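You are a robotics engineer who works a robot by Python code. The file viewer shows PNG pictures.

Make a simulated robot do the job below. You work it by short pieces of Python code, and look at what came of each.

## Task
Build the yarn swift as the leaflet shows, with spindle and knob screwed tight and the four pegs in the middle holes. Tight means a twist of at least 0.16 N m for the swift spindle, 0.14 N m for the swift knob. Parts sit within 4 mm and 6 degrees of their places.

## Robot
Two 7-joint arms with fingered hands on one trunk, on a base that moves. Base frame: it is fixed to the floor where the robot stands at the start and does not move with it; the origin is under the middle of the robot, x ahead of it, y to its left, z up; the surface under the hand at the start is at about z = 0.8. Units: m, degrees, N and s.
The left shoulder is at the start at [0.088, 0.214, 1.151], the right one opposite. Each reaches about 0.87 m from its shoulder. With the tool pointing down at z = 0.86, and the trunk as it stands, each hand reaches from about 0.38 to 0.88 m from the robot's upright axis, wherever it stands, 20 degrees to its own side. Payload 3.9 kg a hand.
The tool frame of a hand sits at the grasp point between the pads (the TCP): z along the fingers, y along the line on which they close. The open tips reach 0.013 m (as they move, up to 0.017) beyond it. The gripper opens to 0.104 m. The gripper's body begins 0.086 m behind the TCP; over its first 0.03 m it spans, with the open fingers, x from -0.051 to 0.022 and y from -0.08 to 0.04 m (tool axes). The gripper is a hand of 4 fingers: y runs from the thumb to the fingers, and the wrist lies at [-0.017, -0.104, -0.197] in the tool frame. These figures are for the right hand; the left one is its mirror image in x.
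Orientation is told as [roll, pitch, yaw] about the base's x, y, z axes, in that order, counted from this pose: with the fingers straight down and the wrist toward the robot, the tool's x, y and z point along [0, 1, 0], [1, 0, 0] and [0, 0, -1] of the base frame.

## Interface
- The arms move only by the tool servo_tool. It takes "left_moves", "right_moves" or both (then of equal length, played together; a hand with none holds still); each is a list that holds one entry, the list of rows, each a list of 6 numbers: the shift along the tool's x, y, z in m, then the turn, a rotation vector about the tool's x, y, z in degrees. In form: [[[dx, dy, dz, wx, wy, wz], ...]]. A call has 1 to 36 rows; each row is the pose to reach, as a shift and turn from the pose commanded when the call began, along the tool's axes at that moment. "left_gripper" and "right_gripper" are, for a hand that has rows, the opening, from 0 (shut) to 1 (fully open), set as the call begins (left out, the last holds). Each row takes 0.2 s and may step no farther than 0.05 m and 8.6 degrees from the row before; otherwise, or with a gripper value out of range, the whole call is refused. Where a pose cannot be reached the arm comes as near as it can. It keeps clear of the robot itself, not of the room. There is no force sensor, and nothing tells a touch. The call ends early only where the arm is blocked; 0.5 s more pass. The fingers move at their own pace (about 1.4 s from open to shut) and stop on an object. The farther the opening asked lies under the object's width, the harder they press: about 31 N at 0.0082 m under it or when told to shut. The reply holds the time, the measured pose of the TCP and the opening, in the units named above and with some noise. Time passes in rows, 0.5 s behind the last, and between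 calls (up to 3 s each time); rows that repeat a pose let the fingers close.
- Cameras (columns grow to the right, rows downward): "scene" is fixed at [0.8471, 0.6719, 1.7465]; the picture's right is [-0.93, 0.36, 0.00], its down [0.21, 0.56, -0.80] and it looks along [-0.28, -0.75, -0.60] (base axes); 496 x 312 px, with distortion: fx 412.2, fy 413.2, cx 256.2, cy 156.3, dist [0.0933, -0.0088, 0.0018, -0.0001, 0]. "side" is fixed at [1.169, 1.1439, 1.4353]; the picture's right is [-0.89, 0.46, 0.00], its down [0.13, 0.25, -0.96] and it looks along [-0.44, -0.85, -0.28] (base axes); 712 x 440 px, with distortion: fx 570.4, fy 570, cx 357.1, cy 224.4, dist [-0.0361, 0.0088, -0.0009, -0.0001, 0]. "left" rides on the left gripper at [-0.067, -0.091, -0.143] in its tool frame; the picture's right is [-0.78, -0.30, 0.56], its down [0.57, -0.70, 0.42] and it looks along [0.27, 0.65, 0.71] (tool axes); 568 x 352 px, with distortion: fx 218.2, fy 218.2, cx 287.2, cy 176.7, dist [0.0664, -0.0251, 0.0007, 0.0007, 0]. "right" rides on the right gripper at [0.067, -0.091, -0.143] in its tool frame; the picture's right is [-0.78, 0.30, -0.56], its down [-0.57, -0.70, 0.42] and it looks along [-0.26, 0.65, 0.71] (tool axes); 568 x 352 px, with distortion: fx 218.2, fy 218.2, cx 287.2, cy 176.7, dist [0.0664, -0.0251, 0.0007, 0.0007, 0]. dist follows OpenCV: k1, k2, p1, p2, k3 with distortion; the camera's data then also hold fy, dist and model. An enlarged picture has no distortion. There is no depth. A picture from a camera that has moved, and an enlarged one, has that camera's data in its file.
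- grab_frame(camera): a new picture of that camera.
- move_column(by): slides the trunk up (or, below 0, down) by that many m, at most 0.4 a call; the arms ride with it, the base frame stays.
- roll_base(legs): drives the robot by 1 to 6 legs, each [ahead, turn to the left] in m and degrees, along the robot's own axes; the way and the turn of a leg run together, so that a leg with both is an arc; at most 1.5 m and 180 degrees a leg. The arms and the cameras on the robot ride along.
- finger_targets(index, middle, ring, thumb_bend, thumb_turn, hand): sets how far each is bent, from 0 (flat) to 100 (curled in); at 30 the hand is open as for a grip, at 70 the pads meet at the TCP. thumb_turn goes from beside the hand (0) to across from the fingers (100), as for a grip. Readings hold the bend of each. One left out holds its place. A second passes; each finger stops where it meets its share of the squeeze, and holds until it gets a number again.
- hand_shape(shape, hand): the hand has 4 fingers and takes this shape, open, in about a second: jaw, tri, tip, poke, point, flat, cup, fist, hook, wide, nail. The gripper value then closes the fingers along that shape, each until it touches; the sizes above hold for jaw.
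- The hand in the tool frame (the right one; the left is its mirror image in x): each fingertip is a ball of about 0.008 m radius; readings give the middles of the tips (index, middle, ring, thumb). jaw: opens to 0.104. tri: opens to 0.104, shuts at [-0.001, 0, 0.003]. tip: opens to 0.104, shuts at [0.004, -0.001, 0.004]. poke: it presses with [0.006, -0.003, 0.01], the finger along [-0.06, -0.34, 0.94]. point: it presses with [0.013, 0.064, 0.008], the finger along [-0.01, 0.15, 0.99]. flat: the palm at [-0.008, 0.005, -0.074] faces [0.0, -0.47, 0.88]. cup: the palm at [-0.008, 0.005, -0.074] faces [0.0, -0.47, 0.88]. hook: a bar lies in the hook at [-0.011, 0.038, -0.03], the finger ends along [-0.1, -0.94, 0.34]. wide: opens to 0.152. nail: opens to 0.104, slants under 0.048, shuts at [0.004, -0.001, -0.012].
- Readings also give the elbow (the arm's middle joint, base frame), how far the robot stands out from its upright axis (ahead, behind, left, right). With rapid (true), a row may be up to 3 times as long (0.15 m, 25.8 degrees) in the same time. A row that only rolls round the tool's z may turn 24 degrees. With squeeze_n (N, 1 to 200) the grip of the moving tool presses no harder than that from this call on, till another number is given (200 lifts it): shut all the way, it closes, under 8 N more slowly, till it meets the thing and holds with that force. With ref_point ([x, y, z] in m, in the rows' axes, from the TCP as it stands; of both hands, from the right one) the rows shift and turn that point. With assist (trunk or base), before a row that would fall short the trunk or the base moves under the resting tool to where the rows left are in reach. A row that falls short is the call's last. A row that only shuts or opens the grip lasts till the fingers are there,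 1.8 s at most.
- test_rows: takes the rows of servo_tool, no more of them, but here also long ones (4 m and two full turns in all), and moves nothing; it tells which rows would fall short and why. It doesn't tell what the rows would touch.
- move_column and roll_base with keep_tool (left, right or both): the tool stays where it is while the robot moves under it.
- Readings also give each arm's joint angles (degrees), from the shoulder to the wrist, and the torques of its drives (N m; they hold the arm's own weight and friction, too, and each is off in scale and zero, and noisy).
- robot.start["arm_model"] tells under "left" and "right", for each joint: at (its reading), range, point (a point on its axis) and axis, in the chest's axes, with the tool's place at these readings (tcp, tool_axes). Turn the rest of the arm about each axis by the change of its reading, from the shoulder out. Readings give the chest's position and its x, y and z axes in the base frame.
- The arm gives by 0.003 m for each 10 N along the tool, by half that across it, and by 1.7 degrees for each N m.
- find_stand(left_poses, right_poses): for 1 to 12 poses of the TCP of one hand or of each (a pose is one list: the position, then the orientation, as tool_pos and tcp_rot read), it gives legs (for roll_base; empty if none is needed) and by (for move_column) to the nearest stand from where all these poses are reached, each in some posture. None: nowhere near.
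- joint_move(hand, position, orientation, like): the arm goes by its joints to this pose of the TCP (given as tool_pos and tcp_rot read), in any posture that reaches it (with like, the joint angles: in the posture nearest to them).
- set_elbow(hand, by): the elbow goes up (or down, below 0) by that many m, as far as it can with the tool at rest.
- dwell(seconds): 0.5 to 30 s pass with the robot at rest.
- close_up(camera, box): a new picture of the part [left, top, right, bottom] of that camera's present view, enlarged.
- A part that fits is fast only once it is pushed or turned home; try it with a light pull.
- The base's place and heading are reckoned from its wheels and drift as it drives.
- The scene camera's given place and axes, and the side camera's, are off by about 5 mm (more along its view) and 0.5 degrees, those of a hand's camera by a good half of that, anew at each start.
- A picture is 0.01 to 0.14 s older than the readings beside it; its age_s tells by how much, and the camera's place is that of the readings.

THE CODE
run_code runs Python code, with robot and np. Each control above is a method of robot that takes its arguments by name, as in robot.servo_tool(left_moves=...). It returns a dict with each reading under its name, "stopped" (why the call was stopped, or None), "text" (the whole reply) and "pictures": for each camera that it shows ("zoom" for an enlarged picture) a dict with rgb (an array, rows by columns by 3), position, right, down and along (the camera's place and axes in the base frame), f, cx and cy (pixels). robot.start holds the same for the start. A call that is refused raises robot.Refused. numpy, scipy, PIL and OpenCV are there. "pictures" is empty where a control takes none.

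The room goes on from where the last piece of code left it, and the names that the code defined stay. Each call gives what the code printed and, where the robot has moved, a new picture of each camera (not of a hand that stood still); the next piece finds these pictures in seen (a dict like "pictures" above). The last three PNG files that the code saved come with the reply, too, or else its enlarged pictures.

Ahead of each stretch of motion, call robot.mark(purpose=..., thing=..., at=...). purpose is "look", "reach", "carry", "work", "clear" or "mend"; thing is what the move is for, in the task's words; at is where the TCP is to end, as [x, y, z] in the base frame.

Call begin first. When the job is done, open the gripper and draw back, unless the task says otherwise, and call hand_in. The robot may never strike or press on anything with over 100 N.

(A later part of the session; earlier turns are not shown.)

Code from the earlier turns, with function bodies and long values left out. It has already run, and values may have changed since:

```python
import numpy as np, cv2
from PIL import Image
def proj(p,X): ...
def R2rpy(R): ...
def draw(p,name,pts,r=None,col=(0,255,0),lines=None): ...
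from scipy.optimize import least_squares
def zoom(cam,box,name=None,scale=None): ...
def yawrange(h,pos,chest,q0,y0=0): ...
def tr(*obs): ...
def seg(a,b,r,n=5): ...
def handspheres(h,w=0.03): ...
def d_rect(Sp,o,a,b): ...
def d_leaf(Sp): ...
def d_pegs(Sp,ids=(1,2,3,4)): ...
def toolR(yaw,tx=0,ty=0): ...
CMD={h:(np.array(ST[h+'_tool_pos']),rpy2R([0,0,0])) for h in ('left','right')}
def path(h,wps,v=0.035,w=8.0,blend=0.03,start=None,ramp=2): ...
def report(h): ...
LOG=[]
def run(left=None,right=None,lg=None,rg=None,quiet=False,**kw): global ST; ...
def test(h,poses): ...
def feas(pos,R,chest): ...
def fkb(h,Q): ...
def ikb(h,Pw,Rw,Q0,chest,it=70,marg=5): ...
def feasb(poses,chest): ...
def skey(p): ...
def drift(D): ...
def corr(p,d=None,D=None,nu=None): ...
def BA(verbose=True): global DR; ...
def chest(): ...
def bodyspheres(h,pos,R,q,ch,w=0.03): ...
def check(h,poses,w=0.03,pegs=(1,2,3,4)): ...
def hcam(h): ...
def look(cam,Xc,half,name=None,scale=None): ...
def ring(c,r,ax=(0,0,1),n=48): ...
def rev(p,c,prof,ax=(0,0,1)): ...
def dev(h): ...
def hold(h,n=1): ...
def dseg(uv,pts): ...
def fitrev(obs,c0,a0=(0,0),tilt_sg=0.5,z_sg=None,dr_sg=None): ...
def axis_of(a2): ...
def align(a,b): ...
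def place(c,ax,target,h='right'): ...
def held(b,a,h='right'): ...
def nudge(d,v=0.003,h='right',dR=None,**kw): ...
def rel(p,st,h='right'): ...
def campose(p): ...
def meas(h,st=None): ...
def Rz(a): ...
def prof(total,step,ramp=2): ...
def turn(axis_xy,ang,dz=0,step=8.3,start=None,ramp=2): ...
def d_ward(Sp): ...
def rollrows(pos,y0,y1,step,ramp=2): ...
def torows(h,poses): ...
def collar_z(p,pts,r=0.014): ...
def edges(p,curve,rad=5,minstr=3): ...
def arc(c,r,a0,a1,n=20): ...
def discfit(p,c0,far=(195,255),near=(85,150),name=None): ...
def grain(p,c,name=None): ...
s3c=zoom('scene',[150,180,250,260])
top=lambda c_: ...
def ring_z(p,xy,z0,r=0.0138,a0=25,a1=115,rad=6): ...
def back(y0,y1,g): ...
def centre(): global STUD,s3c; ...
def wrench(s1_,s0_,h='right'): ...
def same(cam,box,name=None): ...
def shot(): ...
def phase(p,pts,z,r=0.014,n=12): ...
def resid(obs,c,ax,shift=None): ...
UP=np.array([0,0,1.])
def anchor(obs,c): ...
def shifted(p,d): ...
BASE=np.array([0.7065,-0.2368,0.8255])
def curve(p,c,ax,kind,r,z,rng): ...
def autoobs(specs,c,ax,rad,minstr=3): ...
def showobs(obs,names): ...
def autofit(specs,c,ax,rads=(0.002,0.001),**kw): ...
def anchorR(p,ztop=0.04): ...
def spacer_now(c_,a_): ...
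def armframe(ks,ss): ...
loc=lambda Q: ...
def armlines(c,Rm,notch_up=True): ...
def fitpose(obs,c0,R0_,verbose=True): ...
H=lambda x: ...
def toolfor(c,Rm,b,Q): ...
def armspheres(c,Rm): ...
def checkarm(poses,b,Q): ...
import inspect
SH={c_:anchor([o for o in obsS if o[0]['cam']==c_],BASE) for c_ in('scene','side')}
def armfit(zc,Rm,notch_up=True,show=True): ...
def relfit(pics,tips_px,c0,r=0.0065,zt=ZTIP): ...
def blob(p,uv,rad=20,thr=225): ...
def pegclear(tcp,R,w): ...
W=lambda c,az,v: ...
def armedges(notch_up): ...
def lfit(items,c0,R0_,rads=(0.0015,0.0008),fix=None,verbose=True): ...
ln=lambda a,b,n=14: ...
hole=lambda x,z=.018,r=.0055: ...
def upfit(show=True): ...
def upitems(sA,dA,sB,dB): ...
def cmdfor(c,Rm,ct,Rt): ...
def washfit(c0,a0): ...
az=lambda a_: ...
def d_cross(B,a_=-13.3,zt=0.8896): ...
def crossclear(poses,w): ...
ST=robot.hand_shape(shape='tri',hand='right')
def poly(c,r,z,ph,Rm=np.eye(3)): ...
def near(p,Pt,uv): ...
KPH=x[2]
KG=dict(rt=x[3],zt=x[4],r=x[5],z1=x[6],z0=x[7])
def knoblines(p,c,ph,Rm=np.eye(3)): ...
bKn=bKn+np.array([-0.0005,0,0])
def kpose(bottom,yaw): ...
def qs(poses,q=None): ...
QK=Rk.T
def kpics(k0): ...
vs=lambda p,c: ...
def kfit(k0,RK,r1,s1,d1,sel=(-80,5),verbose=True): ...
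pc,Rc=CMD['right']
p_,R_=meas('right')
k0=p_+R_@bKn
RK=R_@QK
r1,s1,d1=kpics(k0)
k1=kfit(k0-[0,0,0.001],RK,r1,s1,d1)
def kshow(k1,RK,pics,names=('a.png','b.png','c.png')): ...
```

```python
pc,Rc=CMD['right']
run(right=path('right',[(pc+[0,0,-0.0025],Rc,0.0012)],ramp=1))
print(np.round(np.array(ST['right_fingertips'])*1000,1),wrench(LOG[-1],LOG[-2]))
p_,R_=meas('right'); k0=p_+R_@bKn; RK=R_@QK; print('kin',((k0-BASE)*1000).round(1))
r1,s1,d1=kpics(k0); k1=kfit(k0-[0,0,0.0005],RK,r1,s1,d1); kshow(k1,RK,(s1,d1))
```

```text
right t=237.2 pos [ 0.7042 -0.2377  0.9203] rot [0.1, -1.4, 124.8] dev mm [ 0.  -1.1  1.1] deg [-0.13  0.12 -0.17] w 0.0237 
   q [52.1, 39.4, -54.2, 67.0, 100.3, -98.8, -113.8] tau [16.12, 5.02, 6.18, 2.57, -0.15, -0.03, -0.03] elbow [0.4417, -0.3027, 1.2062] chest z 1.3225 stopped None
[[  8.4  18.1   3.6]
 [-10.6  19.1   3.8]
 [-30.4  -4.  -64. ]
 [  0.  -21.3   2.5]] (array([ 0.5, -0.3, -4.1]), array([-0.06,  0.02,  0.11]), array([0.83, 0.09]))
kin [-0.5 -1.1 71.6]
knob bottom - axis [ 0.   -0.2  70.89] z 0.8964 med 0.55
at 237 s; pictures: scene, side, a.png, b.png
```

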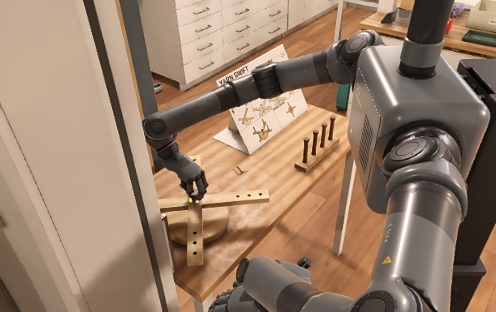

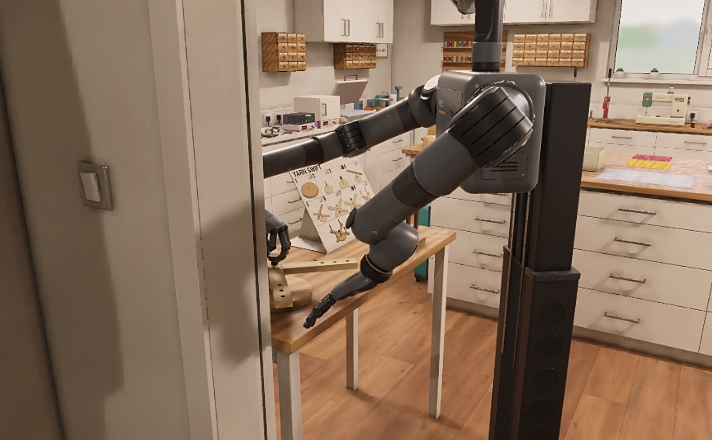

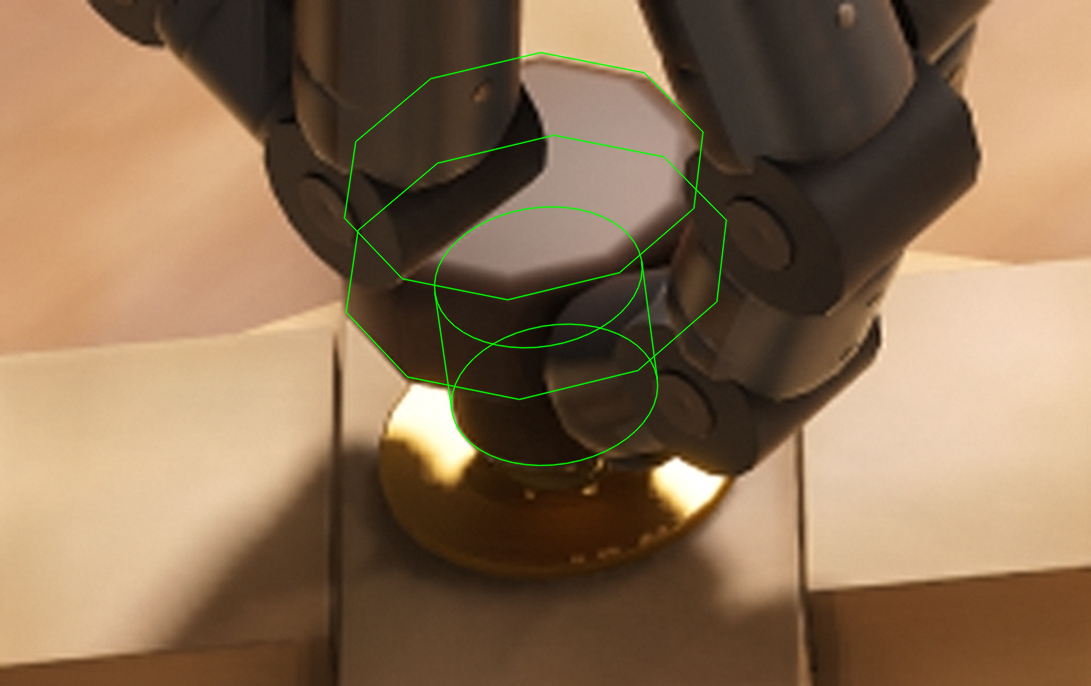

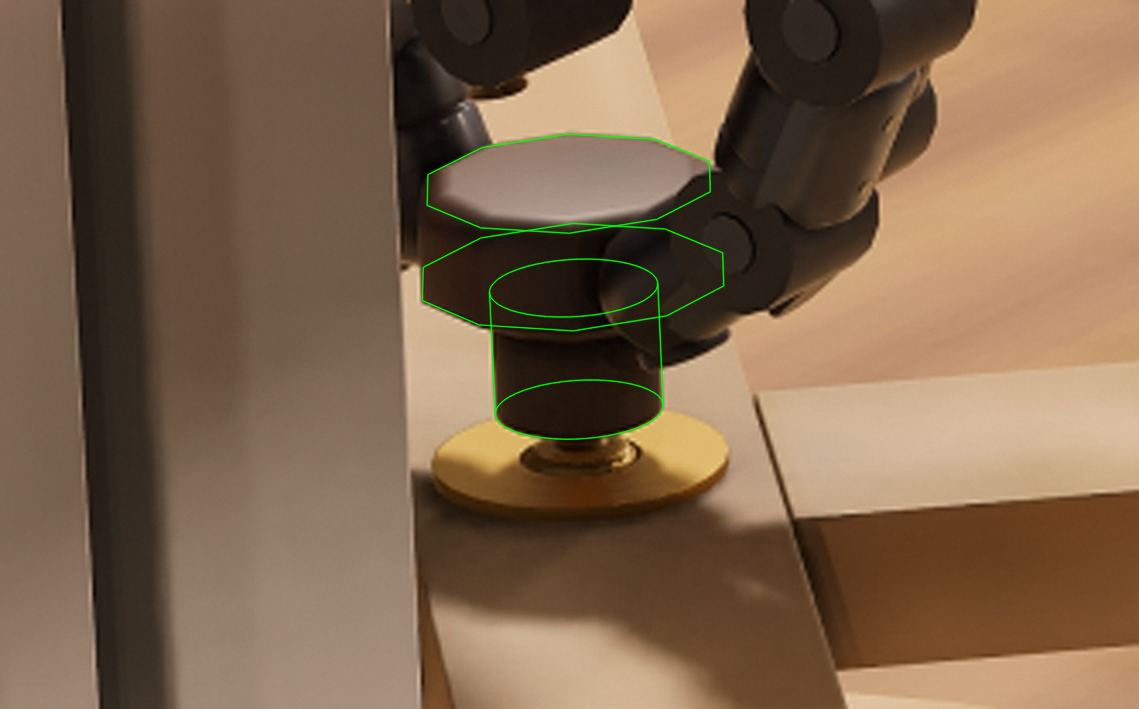

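```python
pc,Rc=CMD['right']; axk=(pc+Rc@bKn)[:2]; print(axk,BASE[:2])
ps=turn(axk,-237,dz=-0.0003,step=8.4)
robot.mark(purpose='work',thing='swift knob',at=[float(x) for x in ps[-1][0]])
run(right=ps)
print(np.round(np.array(ST['right_fingertips'])*1000,1))
p_,R_=meas('right'); k0=p_+R_@bKn; RK=R_@QK; print('kin',((k0-BASE)*1000).round(1))
r1,s1,d1=kpics(k0); kshow(k0-[0,0,0.001],RK,(r1,s1,d1))
```

```text
[ 0.706  -0.2367] [ 0.7065 -0.2368]
right t=243.8 pos [ 0.7093 -0.238   0.9208] rot [-0.1, -1.3, -111.9] dev mm [2.3 0.3 1.9] deg [0.15 0.03 0.12] w 0.0226 
   q [22.2, 1.9, -25.1, 79.6, -24.0, -115.2, 110.9] tau [10.39, -1.28, 1.94, 5.85, -1.25, -0.58, 0.0] elbow [0.3936, -0.1326, 1.0646] chest z 1.3226 stopped None
[[  8.4  18.1   3.6]
 [-10.6  19.1   3.8]
 [-30.4  -4.  -64. ]
 [  1.1 -22.5   3.2]]
kin [ 1.8  0.5 72.2]
at 244 s; pictures: scene, right, side, a.png, b.png, c.png
```

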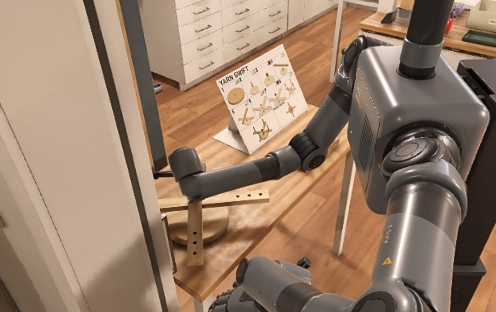

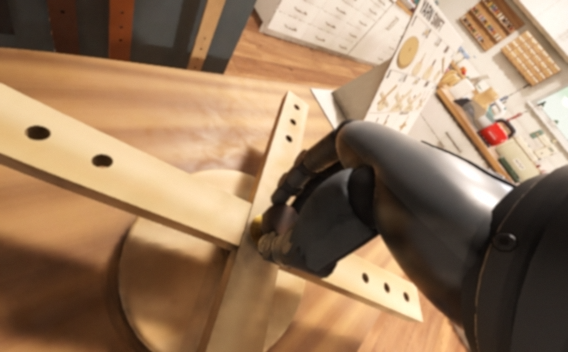

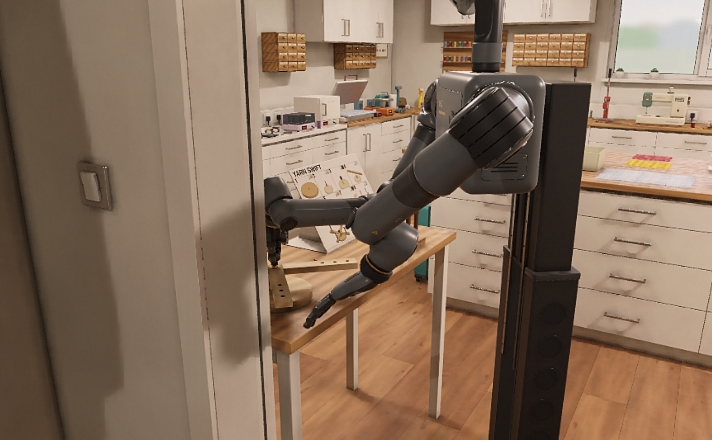

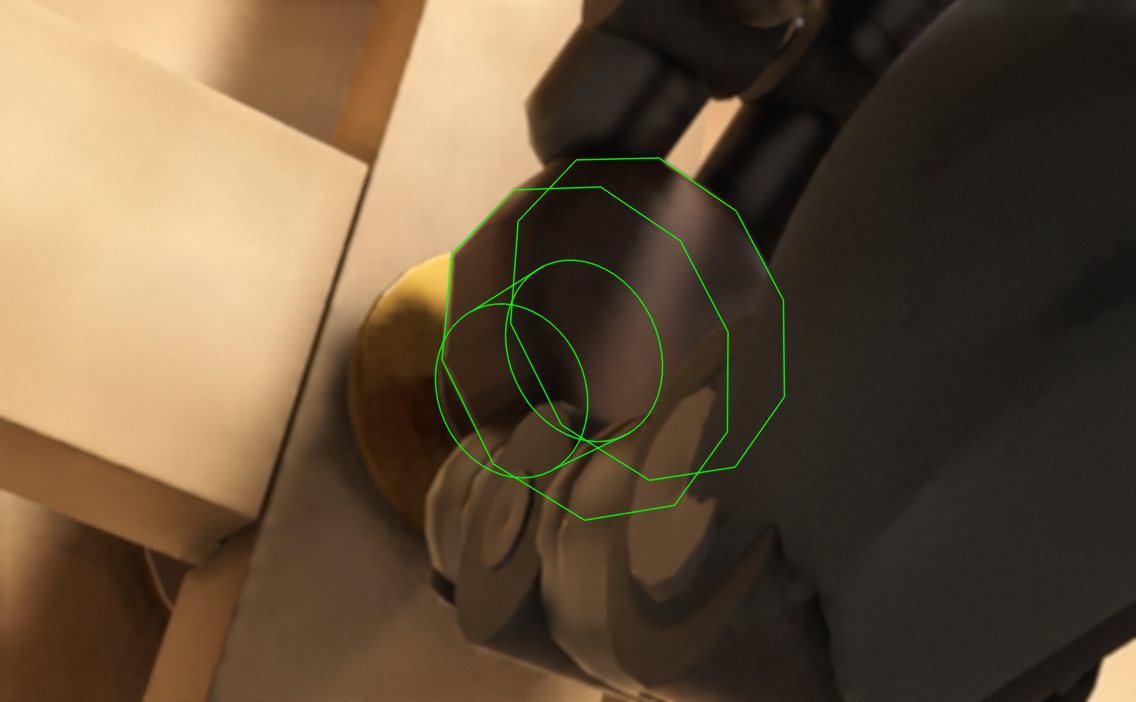

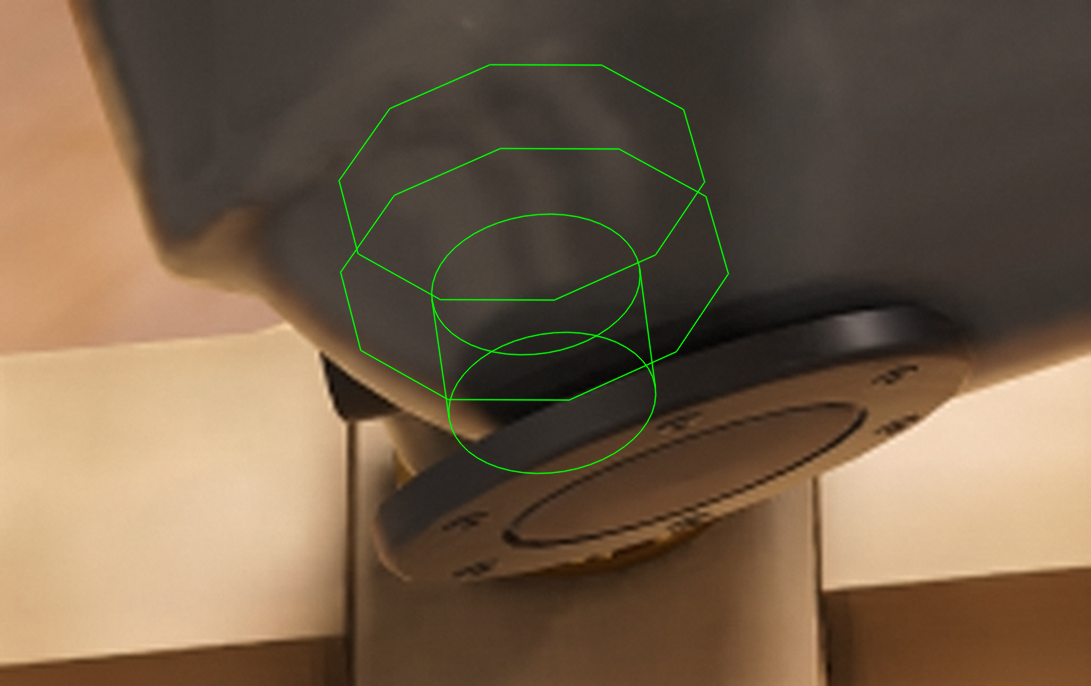

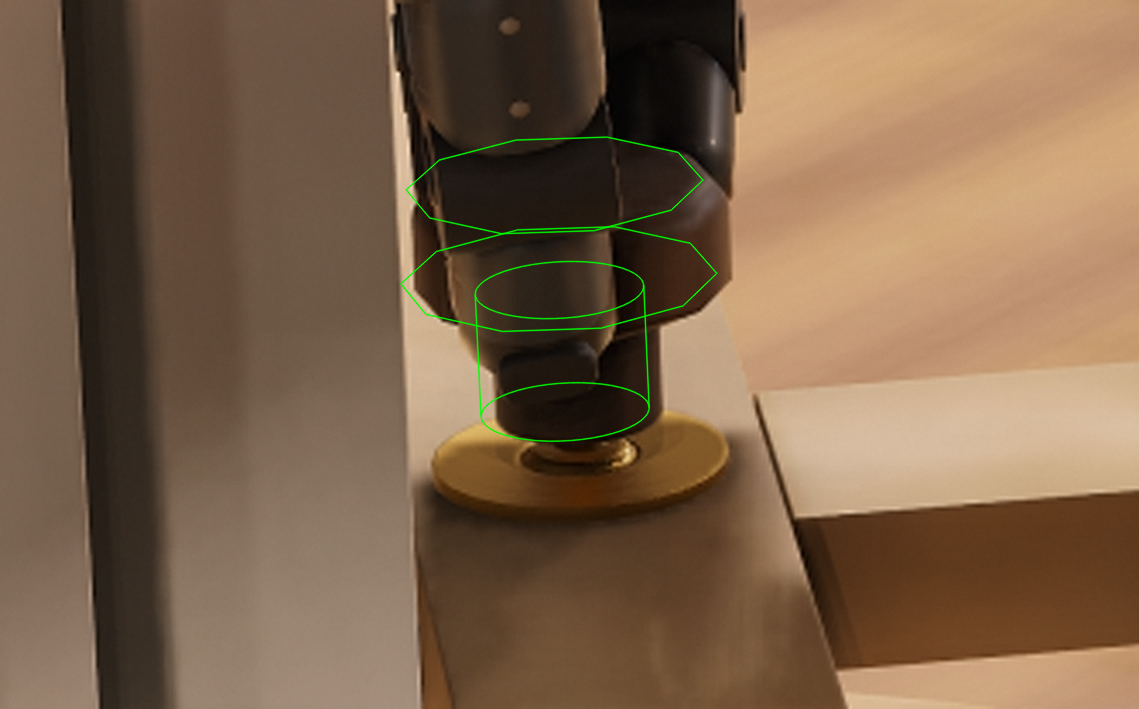

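```python
AXK=np.array([0.7060,-0.2367]); zk=0.9192
def kopen(z,g=0.45):
    y=R2rpy(CMD['right'][1])[2]; run(right=[(np.r_[AXK,z],toolR(y))]*2,rg=g,quiet=True); return y
def kcycle(z,y1=-112,sq=10,y0=140):
    y=kopen(z); run(right=rollrows(np.r_[AXK,z],y,y0,22),quiet=True)
    if ST['stopped']: return
    run(right=hold('right'),rg=0,squeeze_n=sq,quiet=True); print('grip',ST['right_grip_width'],np.round(np.array(ST['right_fingertips'])[[0,1,3]]*1000,1).tolist(),'q',np.round(ST['right_joint angles']))
    run(right=rollrows(np.r_[AXK,z],y0,y1,12))
r=robot.test_rows(right_moves=[torows('right',[(np.r_[AXK,zk],toolR(y)) for y in np.arange(-112,141,12)])]); print(r['text'])
print(crossclear([(np.r_[AXK,zk-0.004],toolR(y)) for y in np.arange(-112,141,24)],0.047))
if 'every row' in r['text']:
    robot.mark(purpose='work',thing='swift knob',at=[*map(float,AXK),zk])
    kcycle(zk)
    d1=shifted(look('side',np.array([BASE[0],BASE[1],0.9]),0.03),SH['side']); draw(d1,'a.png',None,lines=[ring([BASE[0],BASE[1],0.8914],0.016)]+[ring([BASE[0],BASE[1],z],0.009) for z in(0.8951,)])
    print(np.round(np.array(ST['right_fingertips'])[[0,1,3]]*1000,1).tolist())
```

```text
every row is in reach
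right fingertips at the last pose, as now bent (base frame): [[0.688, -0.232, 0.915], [0.699, -0.216, 0.915], [0.729, -0.217, 0.983], [0.724, -0.253, 0.916]]
[14. 14. 14. 14. 14. 14. 14. 14. 14. 14. 14.]
grip 0.0257 [[9.7, 20.3, 3.8], [-11.1, 19.0, 4.0], [0.6, -23.1, 3.4]] q [  52.   35.  -53.   65.   92. -106. -125.]
right t=254.8 pos [ 0.706  -0.2375  0.9195] rot [0.2, -0.1, -112.2] dev mm [-0.  -0.8  0.3] deg [-0.14 -0.15 -0.19] w 0.0252 
   q [21.8, 2.9, -25.7, 80.9, -21.9, -115.4, 112.0] tau [11.92, -1.93, 1.72, 6.54, -1.2, -0.5, -0.03] elbow [0.39, -0.1337, 1.0616] chest z 1.3215 stopped None
[[9.7, 20.3, 3.8], [-11.1, 19.0, 4.0], [0.1, -22.0, 3.1]]
at 255 s; pictures: scene, side, a.png
```

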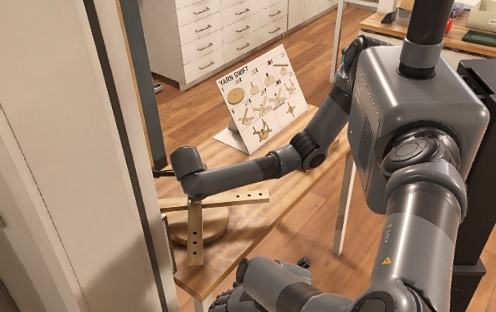

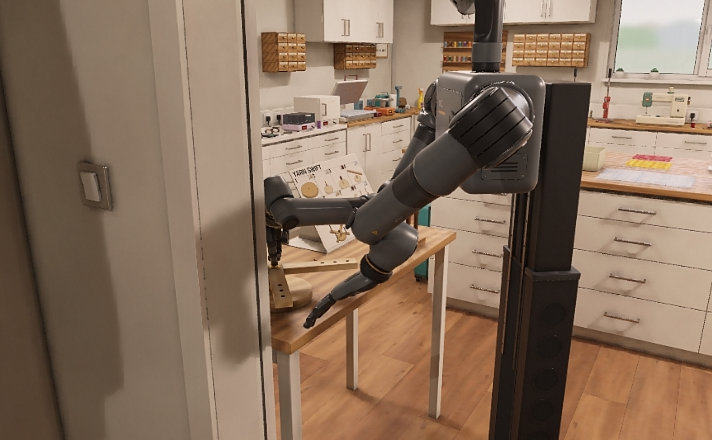

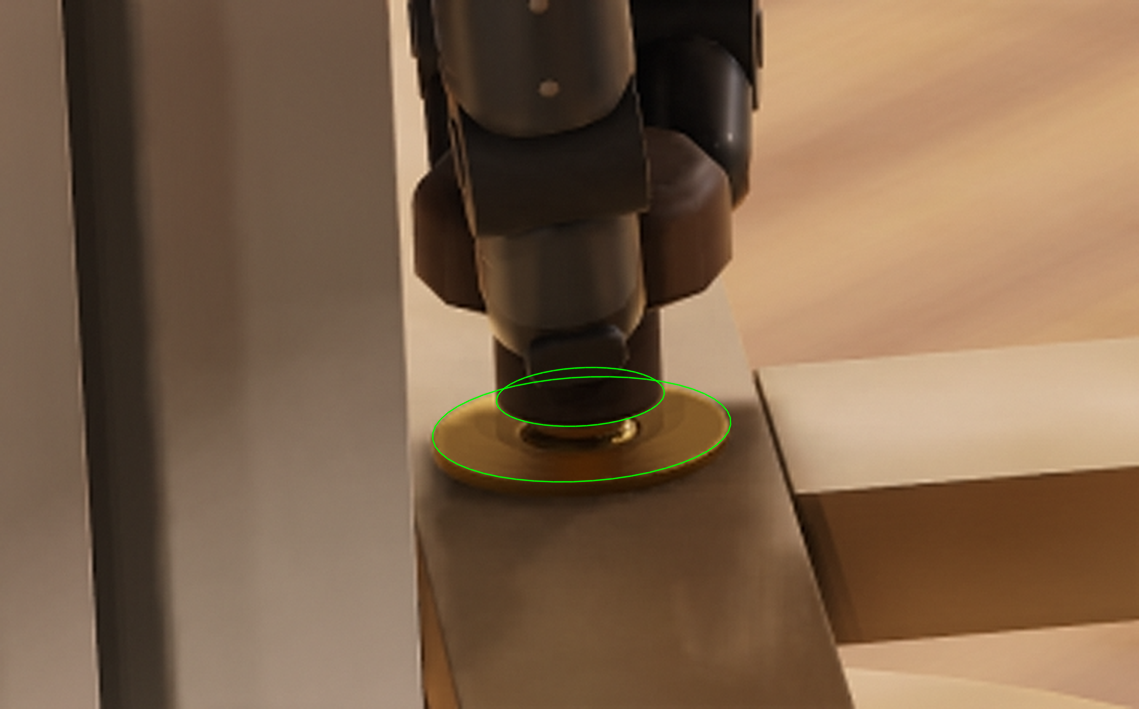

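```python
def kside(zexp,name='a.png'):
    d1=shifted(look('side',np.array([BASE[0],BASE[1],0.9]),0.02),SH['side'])
    E=edges(d1,curve(d1,np.array([BASE[0],BASE[1],zexp]),UP,'ring',0.009,0,(-70,70)),0.0012*d1['f']/1.55,3)
    zs=np.arange(zexp-0.0015,zexp+0.0015,0.00005); e=[np.median(dseg(proj(d1,ring([BASE[0]+0.0002,BASE[1],z],0.009,UP,96)),E)) for z in zs]; z=zs[np.argmin(e)]
    print('knob bottom z %.5f'%z,'res %.2f'%min(e)); draw(d1,name,None,lines=[ring([BASE[0],BASE[1],0.8914],0.016),ring([BASE[0]+0.0002,BASE[1],z],0.009)[::1]]); return z
kside(0.8951)
zk=0.9185; kcycle(zk,sq=6); kside(0.8944)
print(np.round(np.array(ST['right_fingertips'])[[0,1,3]]*1000,1).tolist())
```

```text
knob bottom z 0.89360 res -12.48
grip 0.0252 [[8.9, 20.7, 4.0], [-10.7, 18.9, 3.7], [-0.8, -22.8, 2.8]] q [  53.   35.  -54.   66.   93. -105. -125.]
right t=266.4 pos [ 0.7068 -0.2376  0.9199] rot [0.1, 0.2, -112.2] dev mm [ 0.8 -0.9  1.4] deg [ 0.03 -0.11 -0.23] w 0.0245 
   q [21.8, 2.6, -25.3, 80.7, -22.3, -115.1, 111.6] tau [12.57, -1.76, 2.02, 6.87, -1.36, 0.36, 0.09] elbow [0.39, -0.1346, 1.0635] chest z 1.3215 stopped None
knob bottom z 0.89290 res -13.00
[[9.3, 19.7, 3.2], [-12.0, 17.9, 3.9], [1.8, -22.8, 3.3]]
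at 266 s; pictures: scene, side, a.png
```

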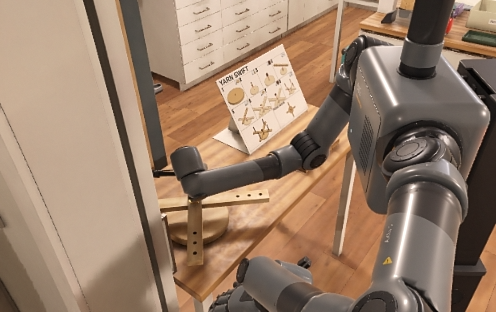

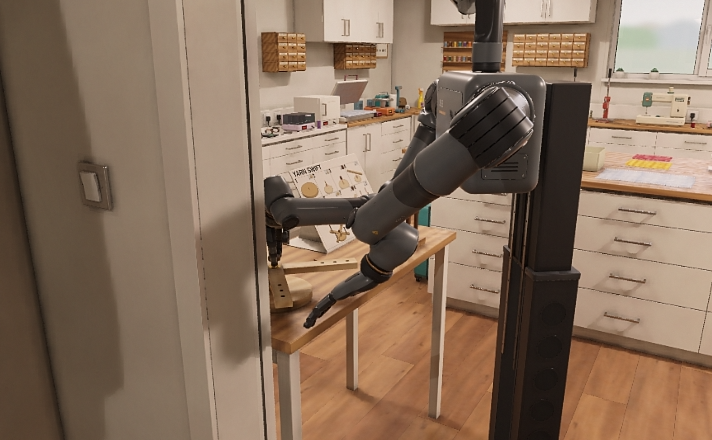

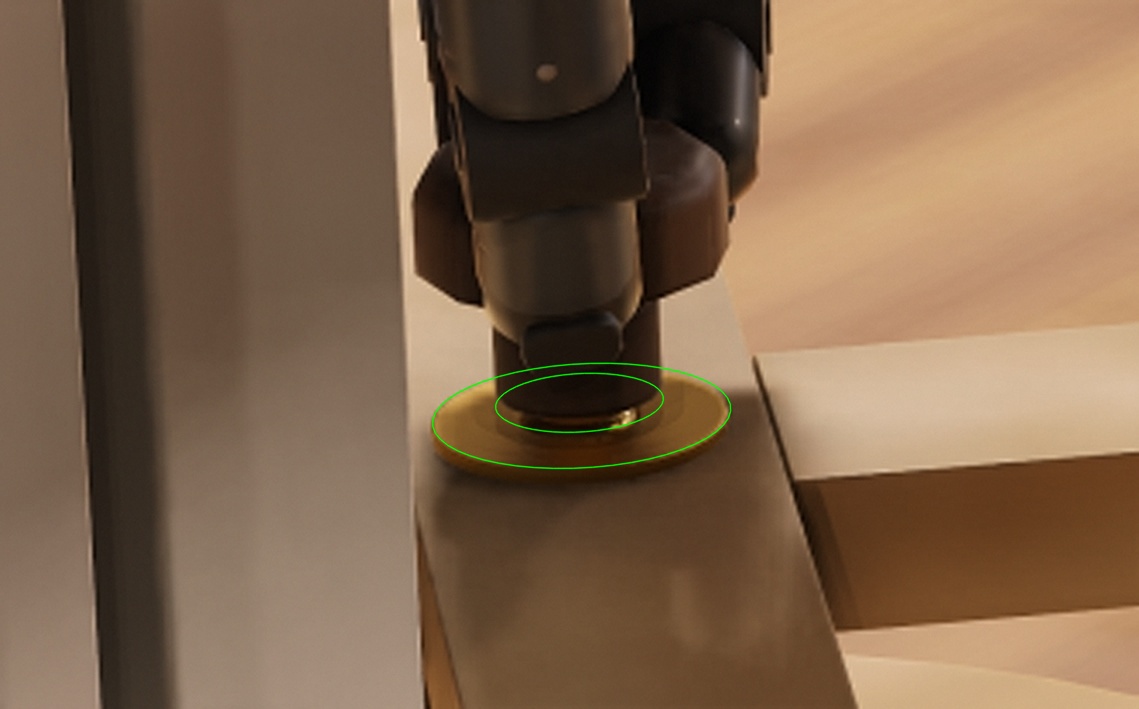

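```python
def kside(zexp,name='a.png'):
    d1=shifted(look('side',np.array([BASE[0],BASE[1],0.9]),0.02),SH['side'])
    E=edges(d1,curve(d1,np.array([BASE[0],BASE[1],zexp]),UP,'ring',0.009,0,(-70,70)),0.0007*d1['f']/1.55,2)
    zs=np.arange(zexp-0.0015,zexp+0.0015,0.00005); e=[np.median(np.abs(dseg(proj(d1,ring([BASE[0]+0.0003,BASE[1],z],0.009,UP,96)),E))) for z in zs]; z=zs[np.argmin(e)]
    print('knob bottom z %.5f'%z,'res %.2f'%min(e)); draw(d1,name,None,lines=[ring([BASE[0],BASE[1],0.8914],0.016)]); return z
kside(0.8944)
pics_=[(k,v) for k,v in globals().items() if isinstance(v,dict) and 'rgb' in v and v.get('cam')=='scene']
print([(k,v['rgb'].shape,round(v['f'])) for k,v in pics_])
sN=zoom('scene',[150,180,250,260]); g1=grain(sN,BASE); g0=grain(dict(robot.start['pictures']['scene'],cam='scene'),[0.7401,-0.2014]); g2=grain(s3c,BASE)
Image.fromarray(np.concatenate([g0,g2,g1],1)).resize((1620,540)).save('b.png'); draw(sN,'c.png',None)
```

```text
knob bottom z 0.89460 res 0.76
[('z1', (312, 496, 3), 1570), ('s1', (312, 496, 3), 6454), ('s2', (312, 496, 3), 2558), ('s3', (312, 496, 3), 1623), ('b', (312, 496, 3), 680), ('fb', (312, 496, 3), 1984), ('sb', (312, 496, 3), 680), ('w2', (312, 496, 3), 1078), ('s3b', (312, 496, 3), 1623), ('fe', (312, 496, 3), 2571), ('g3', (312, 496, 3), 2672), ('h2', (312, 496, 3), 1448), ('gS0', (312, 496, 3), 3885), ('s3c', (312, 496, 3), 1620), ('sA', (312, 496, 3), 4892), ('sc', (312, 496, 3), 4375), ('scA', (312, 496, 3), 6585), ('scB', (312, 496, 3), 6585), ('sc2', (312, 496, 3), 1612), ('B1', (312, 496, 3), 4302), ('s1s', (312, 496, 3), 3214), ('sB', (312, 496, 3), 3494), ('sC', (312, 496, 3), 4288), ('wz', (312, 496, 3), 6585), ('sprev', (312, 496, 3), 4653), ('sK', (312, 496, 3), 6585)]
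at 266 s; pictures: a.png, b.png, c.png
```

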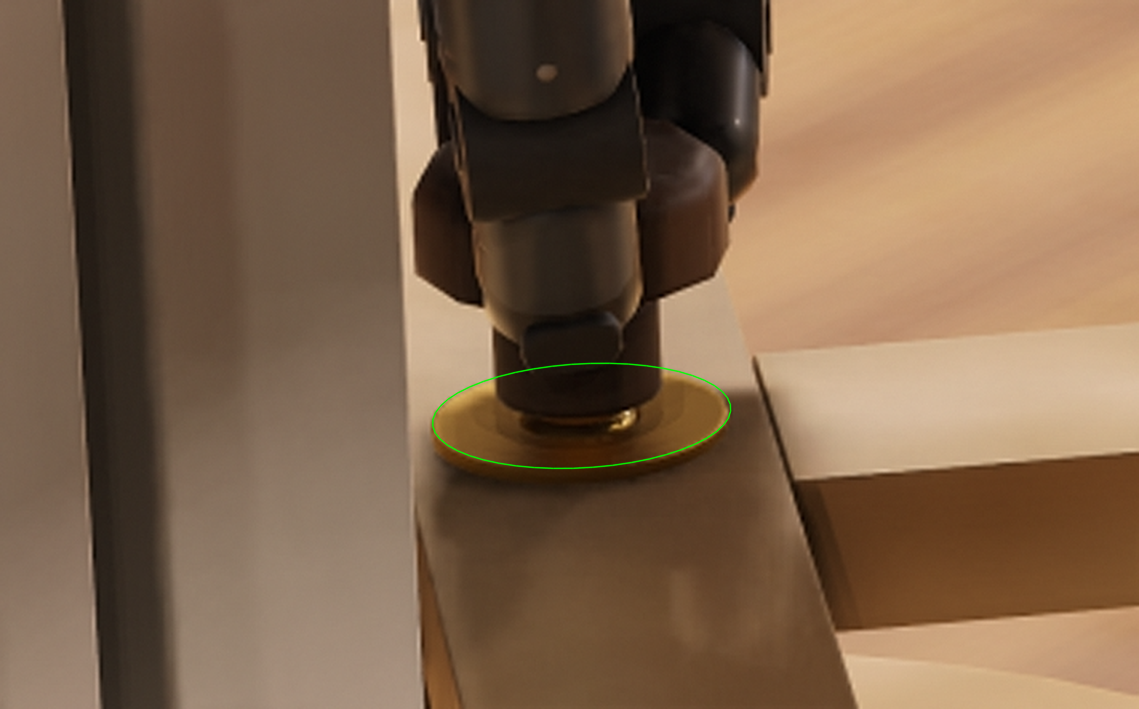

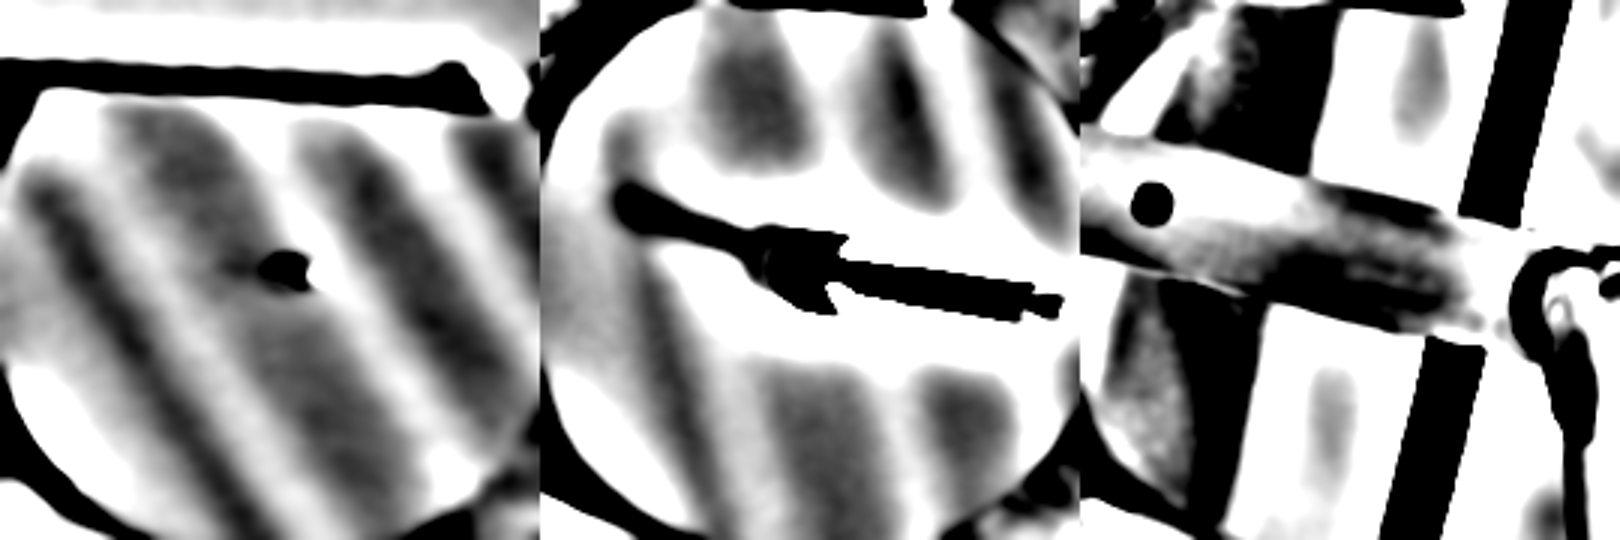

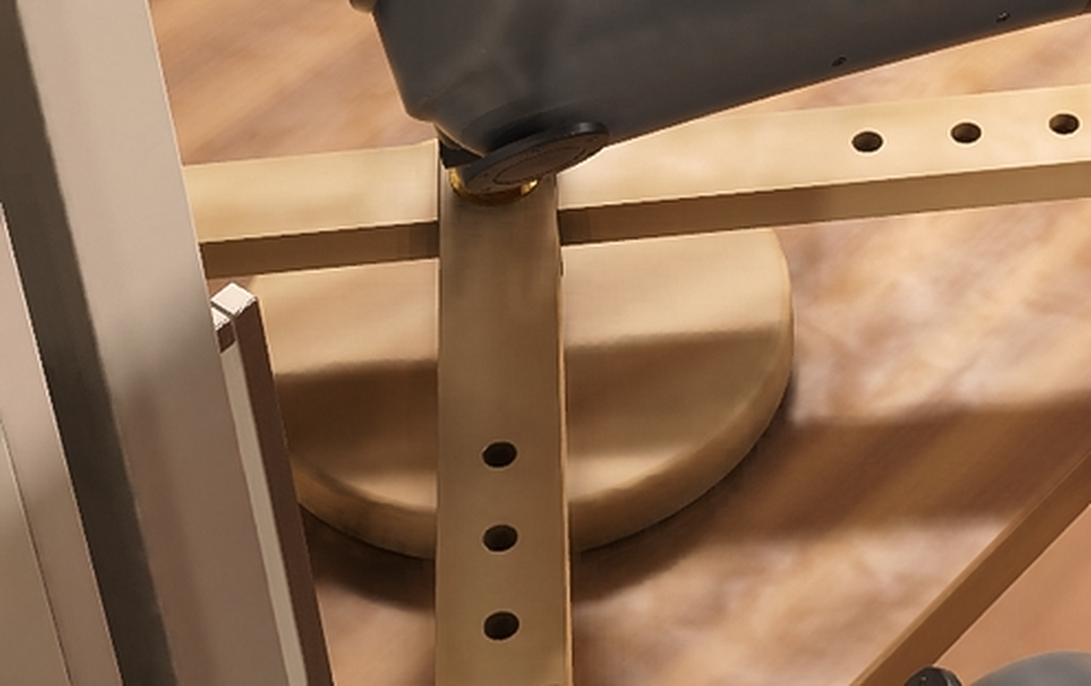

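```python
zk=0.9178; kcycle(zk,sq=6); kside(0.8939)
print(np.round(np.array(ST['right_fingertips'])[[0,1,3]]*1000,1).tolist())
sN=zoom('scene',[150,180,250,260]); draw(sN,'c.png',None)
```

```text
grip 0.0282 [[9.5, 21.3, 4.0], [-11.4, 20.0, 4.0], [0.5, -22.7, 1.7]] q [  53.   35.  -54.   64.   93. -105. -125.]
right t=277.8 pos [ 0.7071 -0.2363  0.9179] rot [-0.2, 0.0, -112.3] dev mm [1.1 0.4 0.1] deg [ 0.12  0.15 -0.25] w 0.0265 
   q [22.2, 3.5, -26.3, 80.6, -20.5, -115.6, 112.5] tau [12.46, -1.71, 2.08, 6.89, -1.1, 0.18, 0.03] elbow [0.3874, -0.1372, 1.0638] chest z 1.3213 stopped None
knob bottom z 0.89395 res 1.16
[[8.8, 20.4, 3.1], [-11.3, 19.0, 4.4], [0.1, -22.5, 3.8]]
at 278 s; pictures: scene, side, a.png, c.png
```

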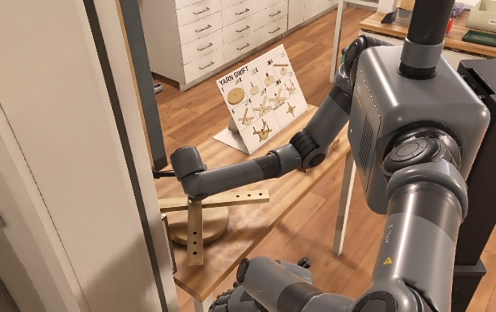

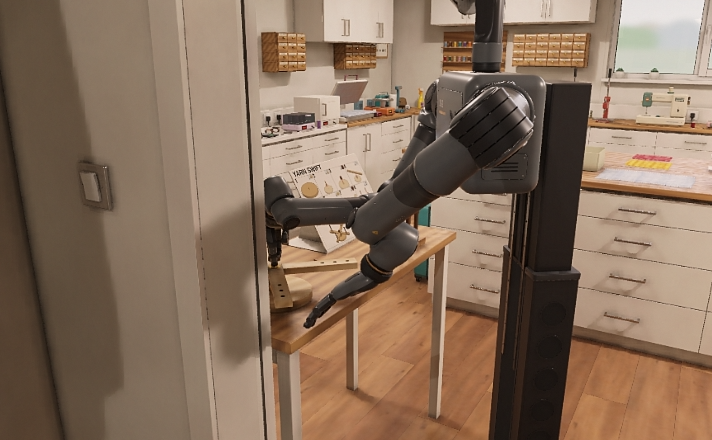

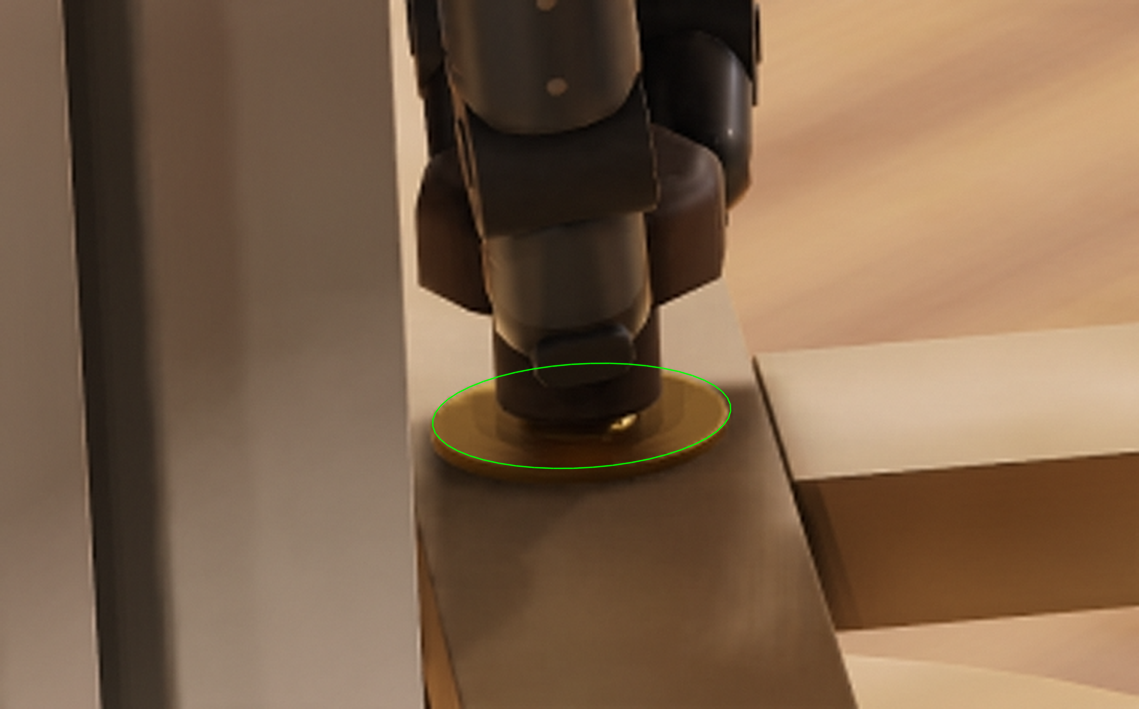

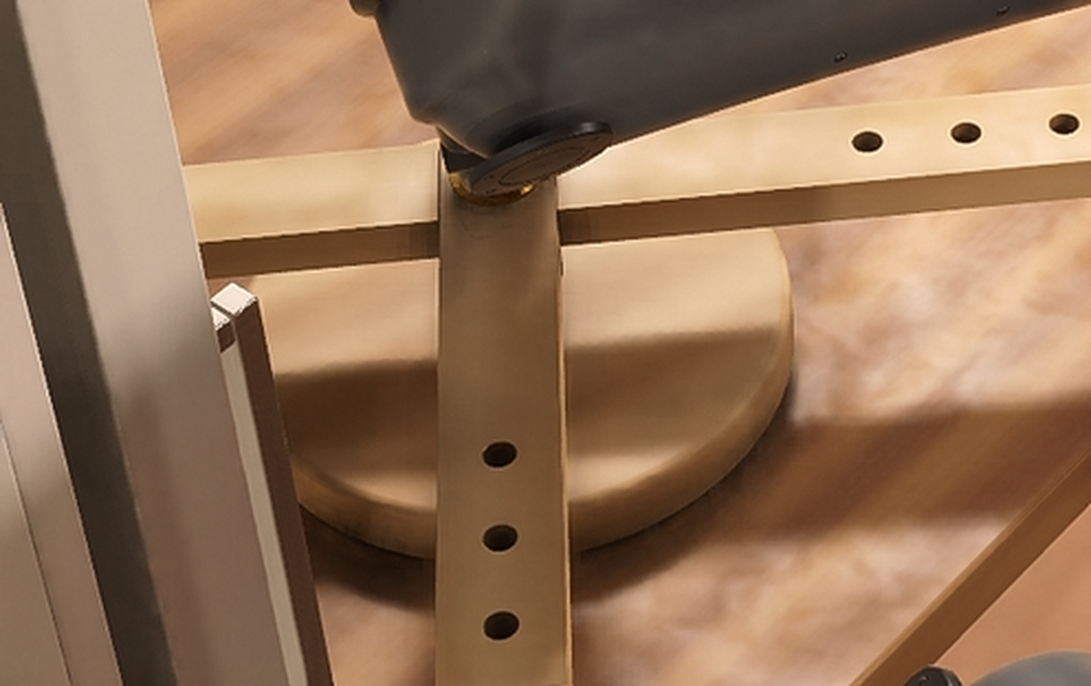

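```python
zk=0.9171; kcycle(zk,sq=6); kside(0.8933)
print(np.round(np.array(ST['right_fingertips'])[[0,1,3]]*1000,1).tolist())
sN=zoom('scene',[150,180,250,260]); draw(sN,'c.png',None)
```

```text
grip 0.0256 [[9.3, 21.0, 4.6], [-10.7, 19.9, 4.0], [0.0, -22.9, 3.3]] q [  53.   35.  -54.   65.   93. -105. -125.]
right t=289.3 pos [ 0.7073 -0.2383  0.9175] rot [0.2, 0.0, -112.3] dev mm [ 1.3 -1.6  0.4] deg [-0.13 -0.18 -0.27] w 0.0259 
   q [22.0, 3.4, -26.2, 80.7, -21.0, -115.3, 112.7] tau [12.11, -1.24, 1.69, 7.17, -1.1, 0.1, -0.05] elbow [0.3876, -0.1368, 1.0635] chest z 1.3223 stopped None
knob bottom z 0.89320 res 0.73
[[9.3, 21.0, 4.6], [-10.7, 19.9, 4.0], [-0.9, -22.8, 2.4]]
at 289 s; pictures: scene, side, a.png, c.png
```

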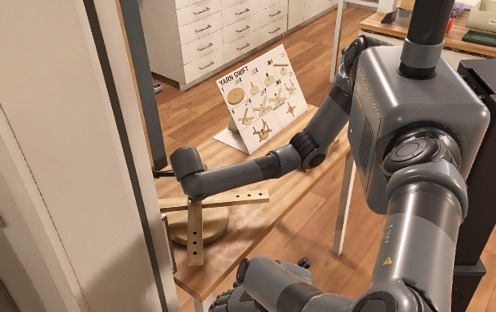

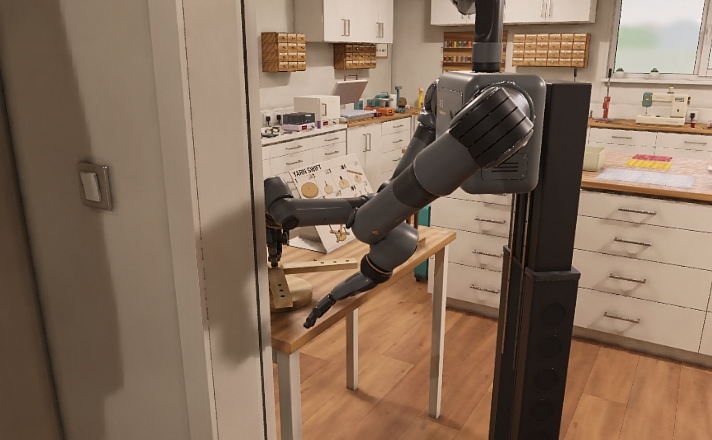

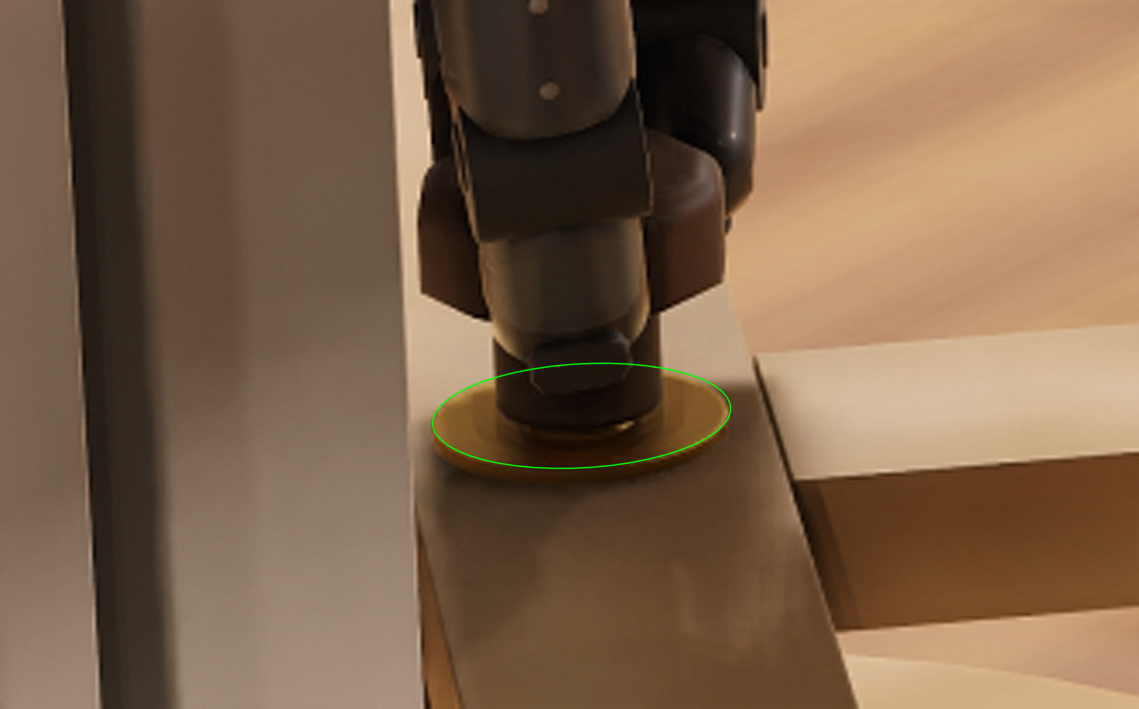

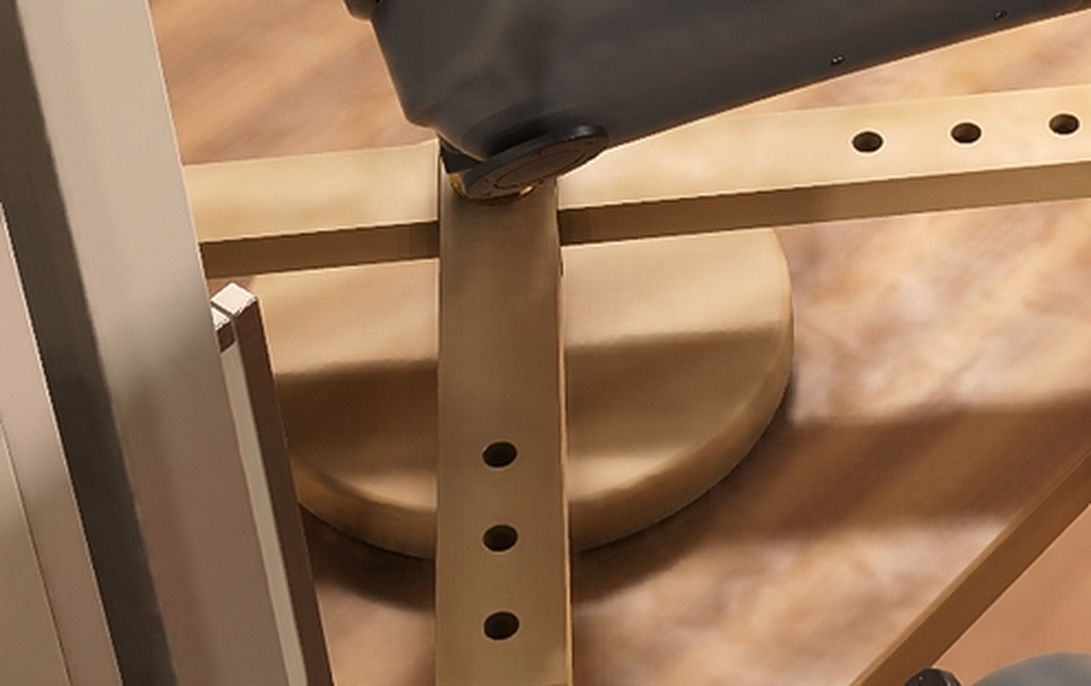

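```python
zk=0.9165
def kzoom(name):
    p=zoom('right',[232,180,330,262]); q=dict(p); q['rgb']=(255*(p['rgb']/255.)**0.6).astype('uint8'); draw(q,name,None); return p
y=kopen(zk); run(right=rollrows(np.r_[AXK,zk],y,140,22),quiet=True); L_open=LOG[-1]
run(right=hold('right'),rg=0,squeeze_n=6,quiet=True); print(np.round(np.array(ST['right_fingertips'])[[0,1,3]]*1000,1).tolist())
kz0=kzoom('a.png')
run(right=rollrows(np.r_[AXK,zk],140,-45,12)); print(np.round(np.array(ST['right_fingertips'])[[0,1,3]]*1000,1).tolist())
kz1=kzoom('b.png'); kside(0.8927,'c.png')
```

```text
[[9.0, 20.3, 4.3], [-11.5, 19.7, 3.7], [-0.3, -23.4, 2.5]]
right t=299.9 pos [ 0.7064 -0.2375  0.9166] rot [-0.2, -0.1, -45.2] dev mm [ 0.4 -0.8  0.1] deg [-0.15  0.04 -0.16] w 0.0267 
   q [9.7, 30.1, -36.8, 107.8, -4.4, -81.1, 68.0] tau [8.99, 3.25, 5.65, 7.37, -1.43, 0.36, 0.02] elbow [0.2845, -0.2381, 1.0721] chest z 1.322 stopped None
[[9.0, 20.3, 4.3], [-11.8, 20.1, 2.8], [-0.3, -23.4, 2.5]]
knob bottom z 0.89270 res 0.41
at 300 s; pictures: scene, right, side, a.png, b.png, c.png
```

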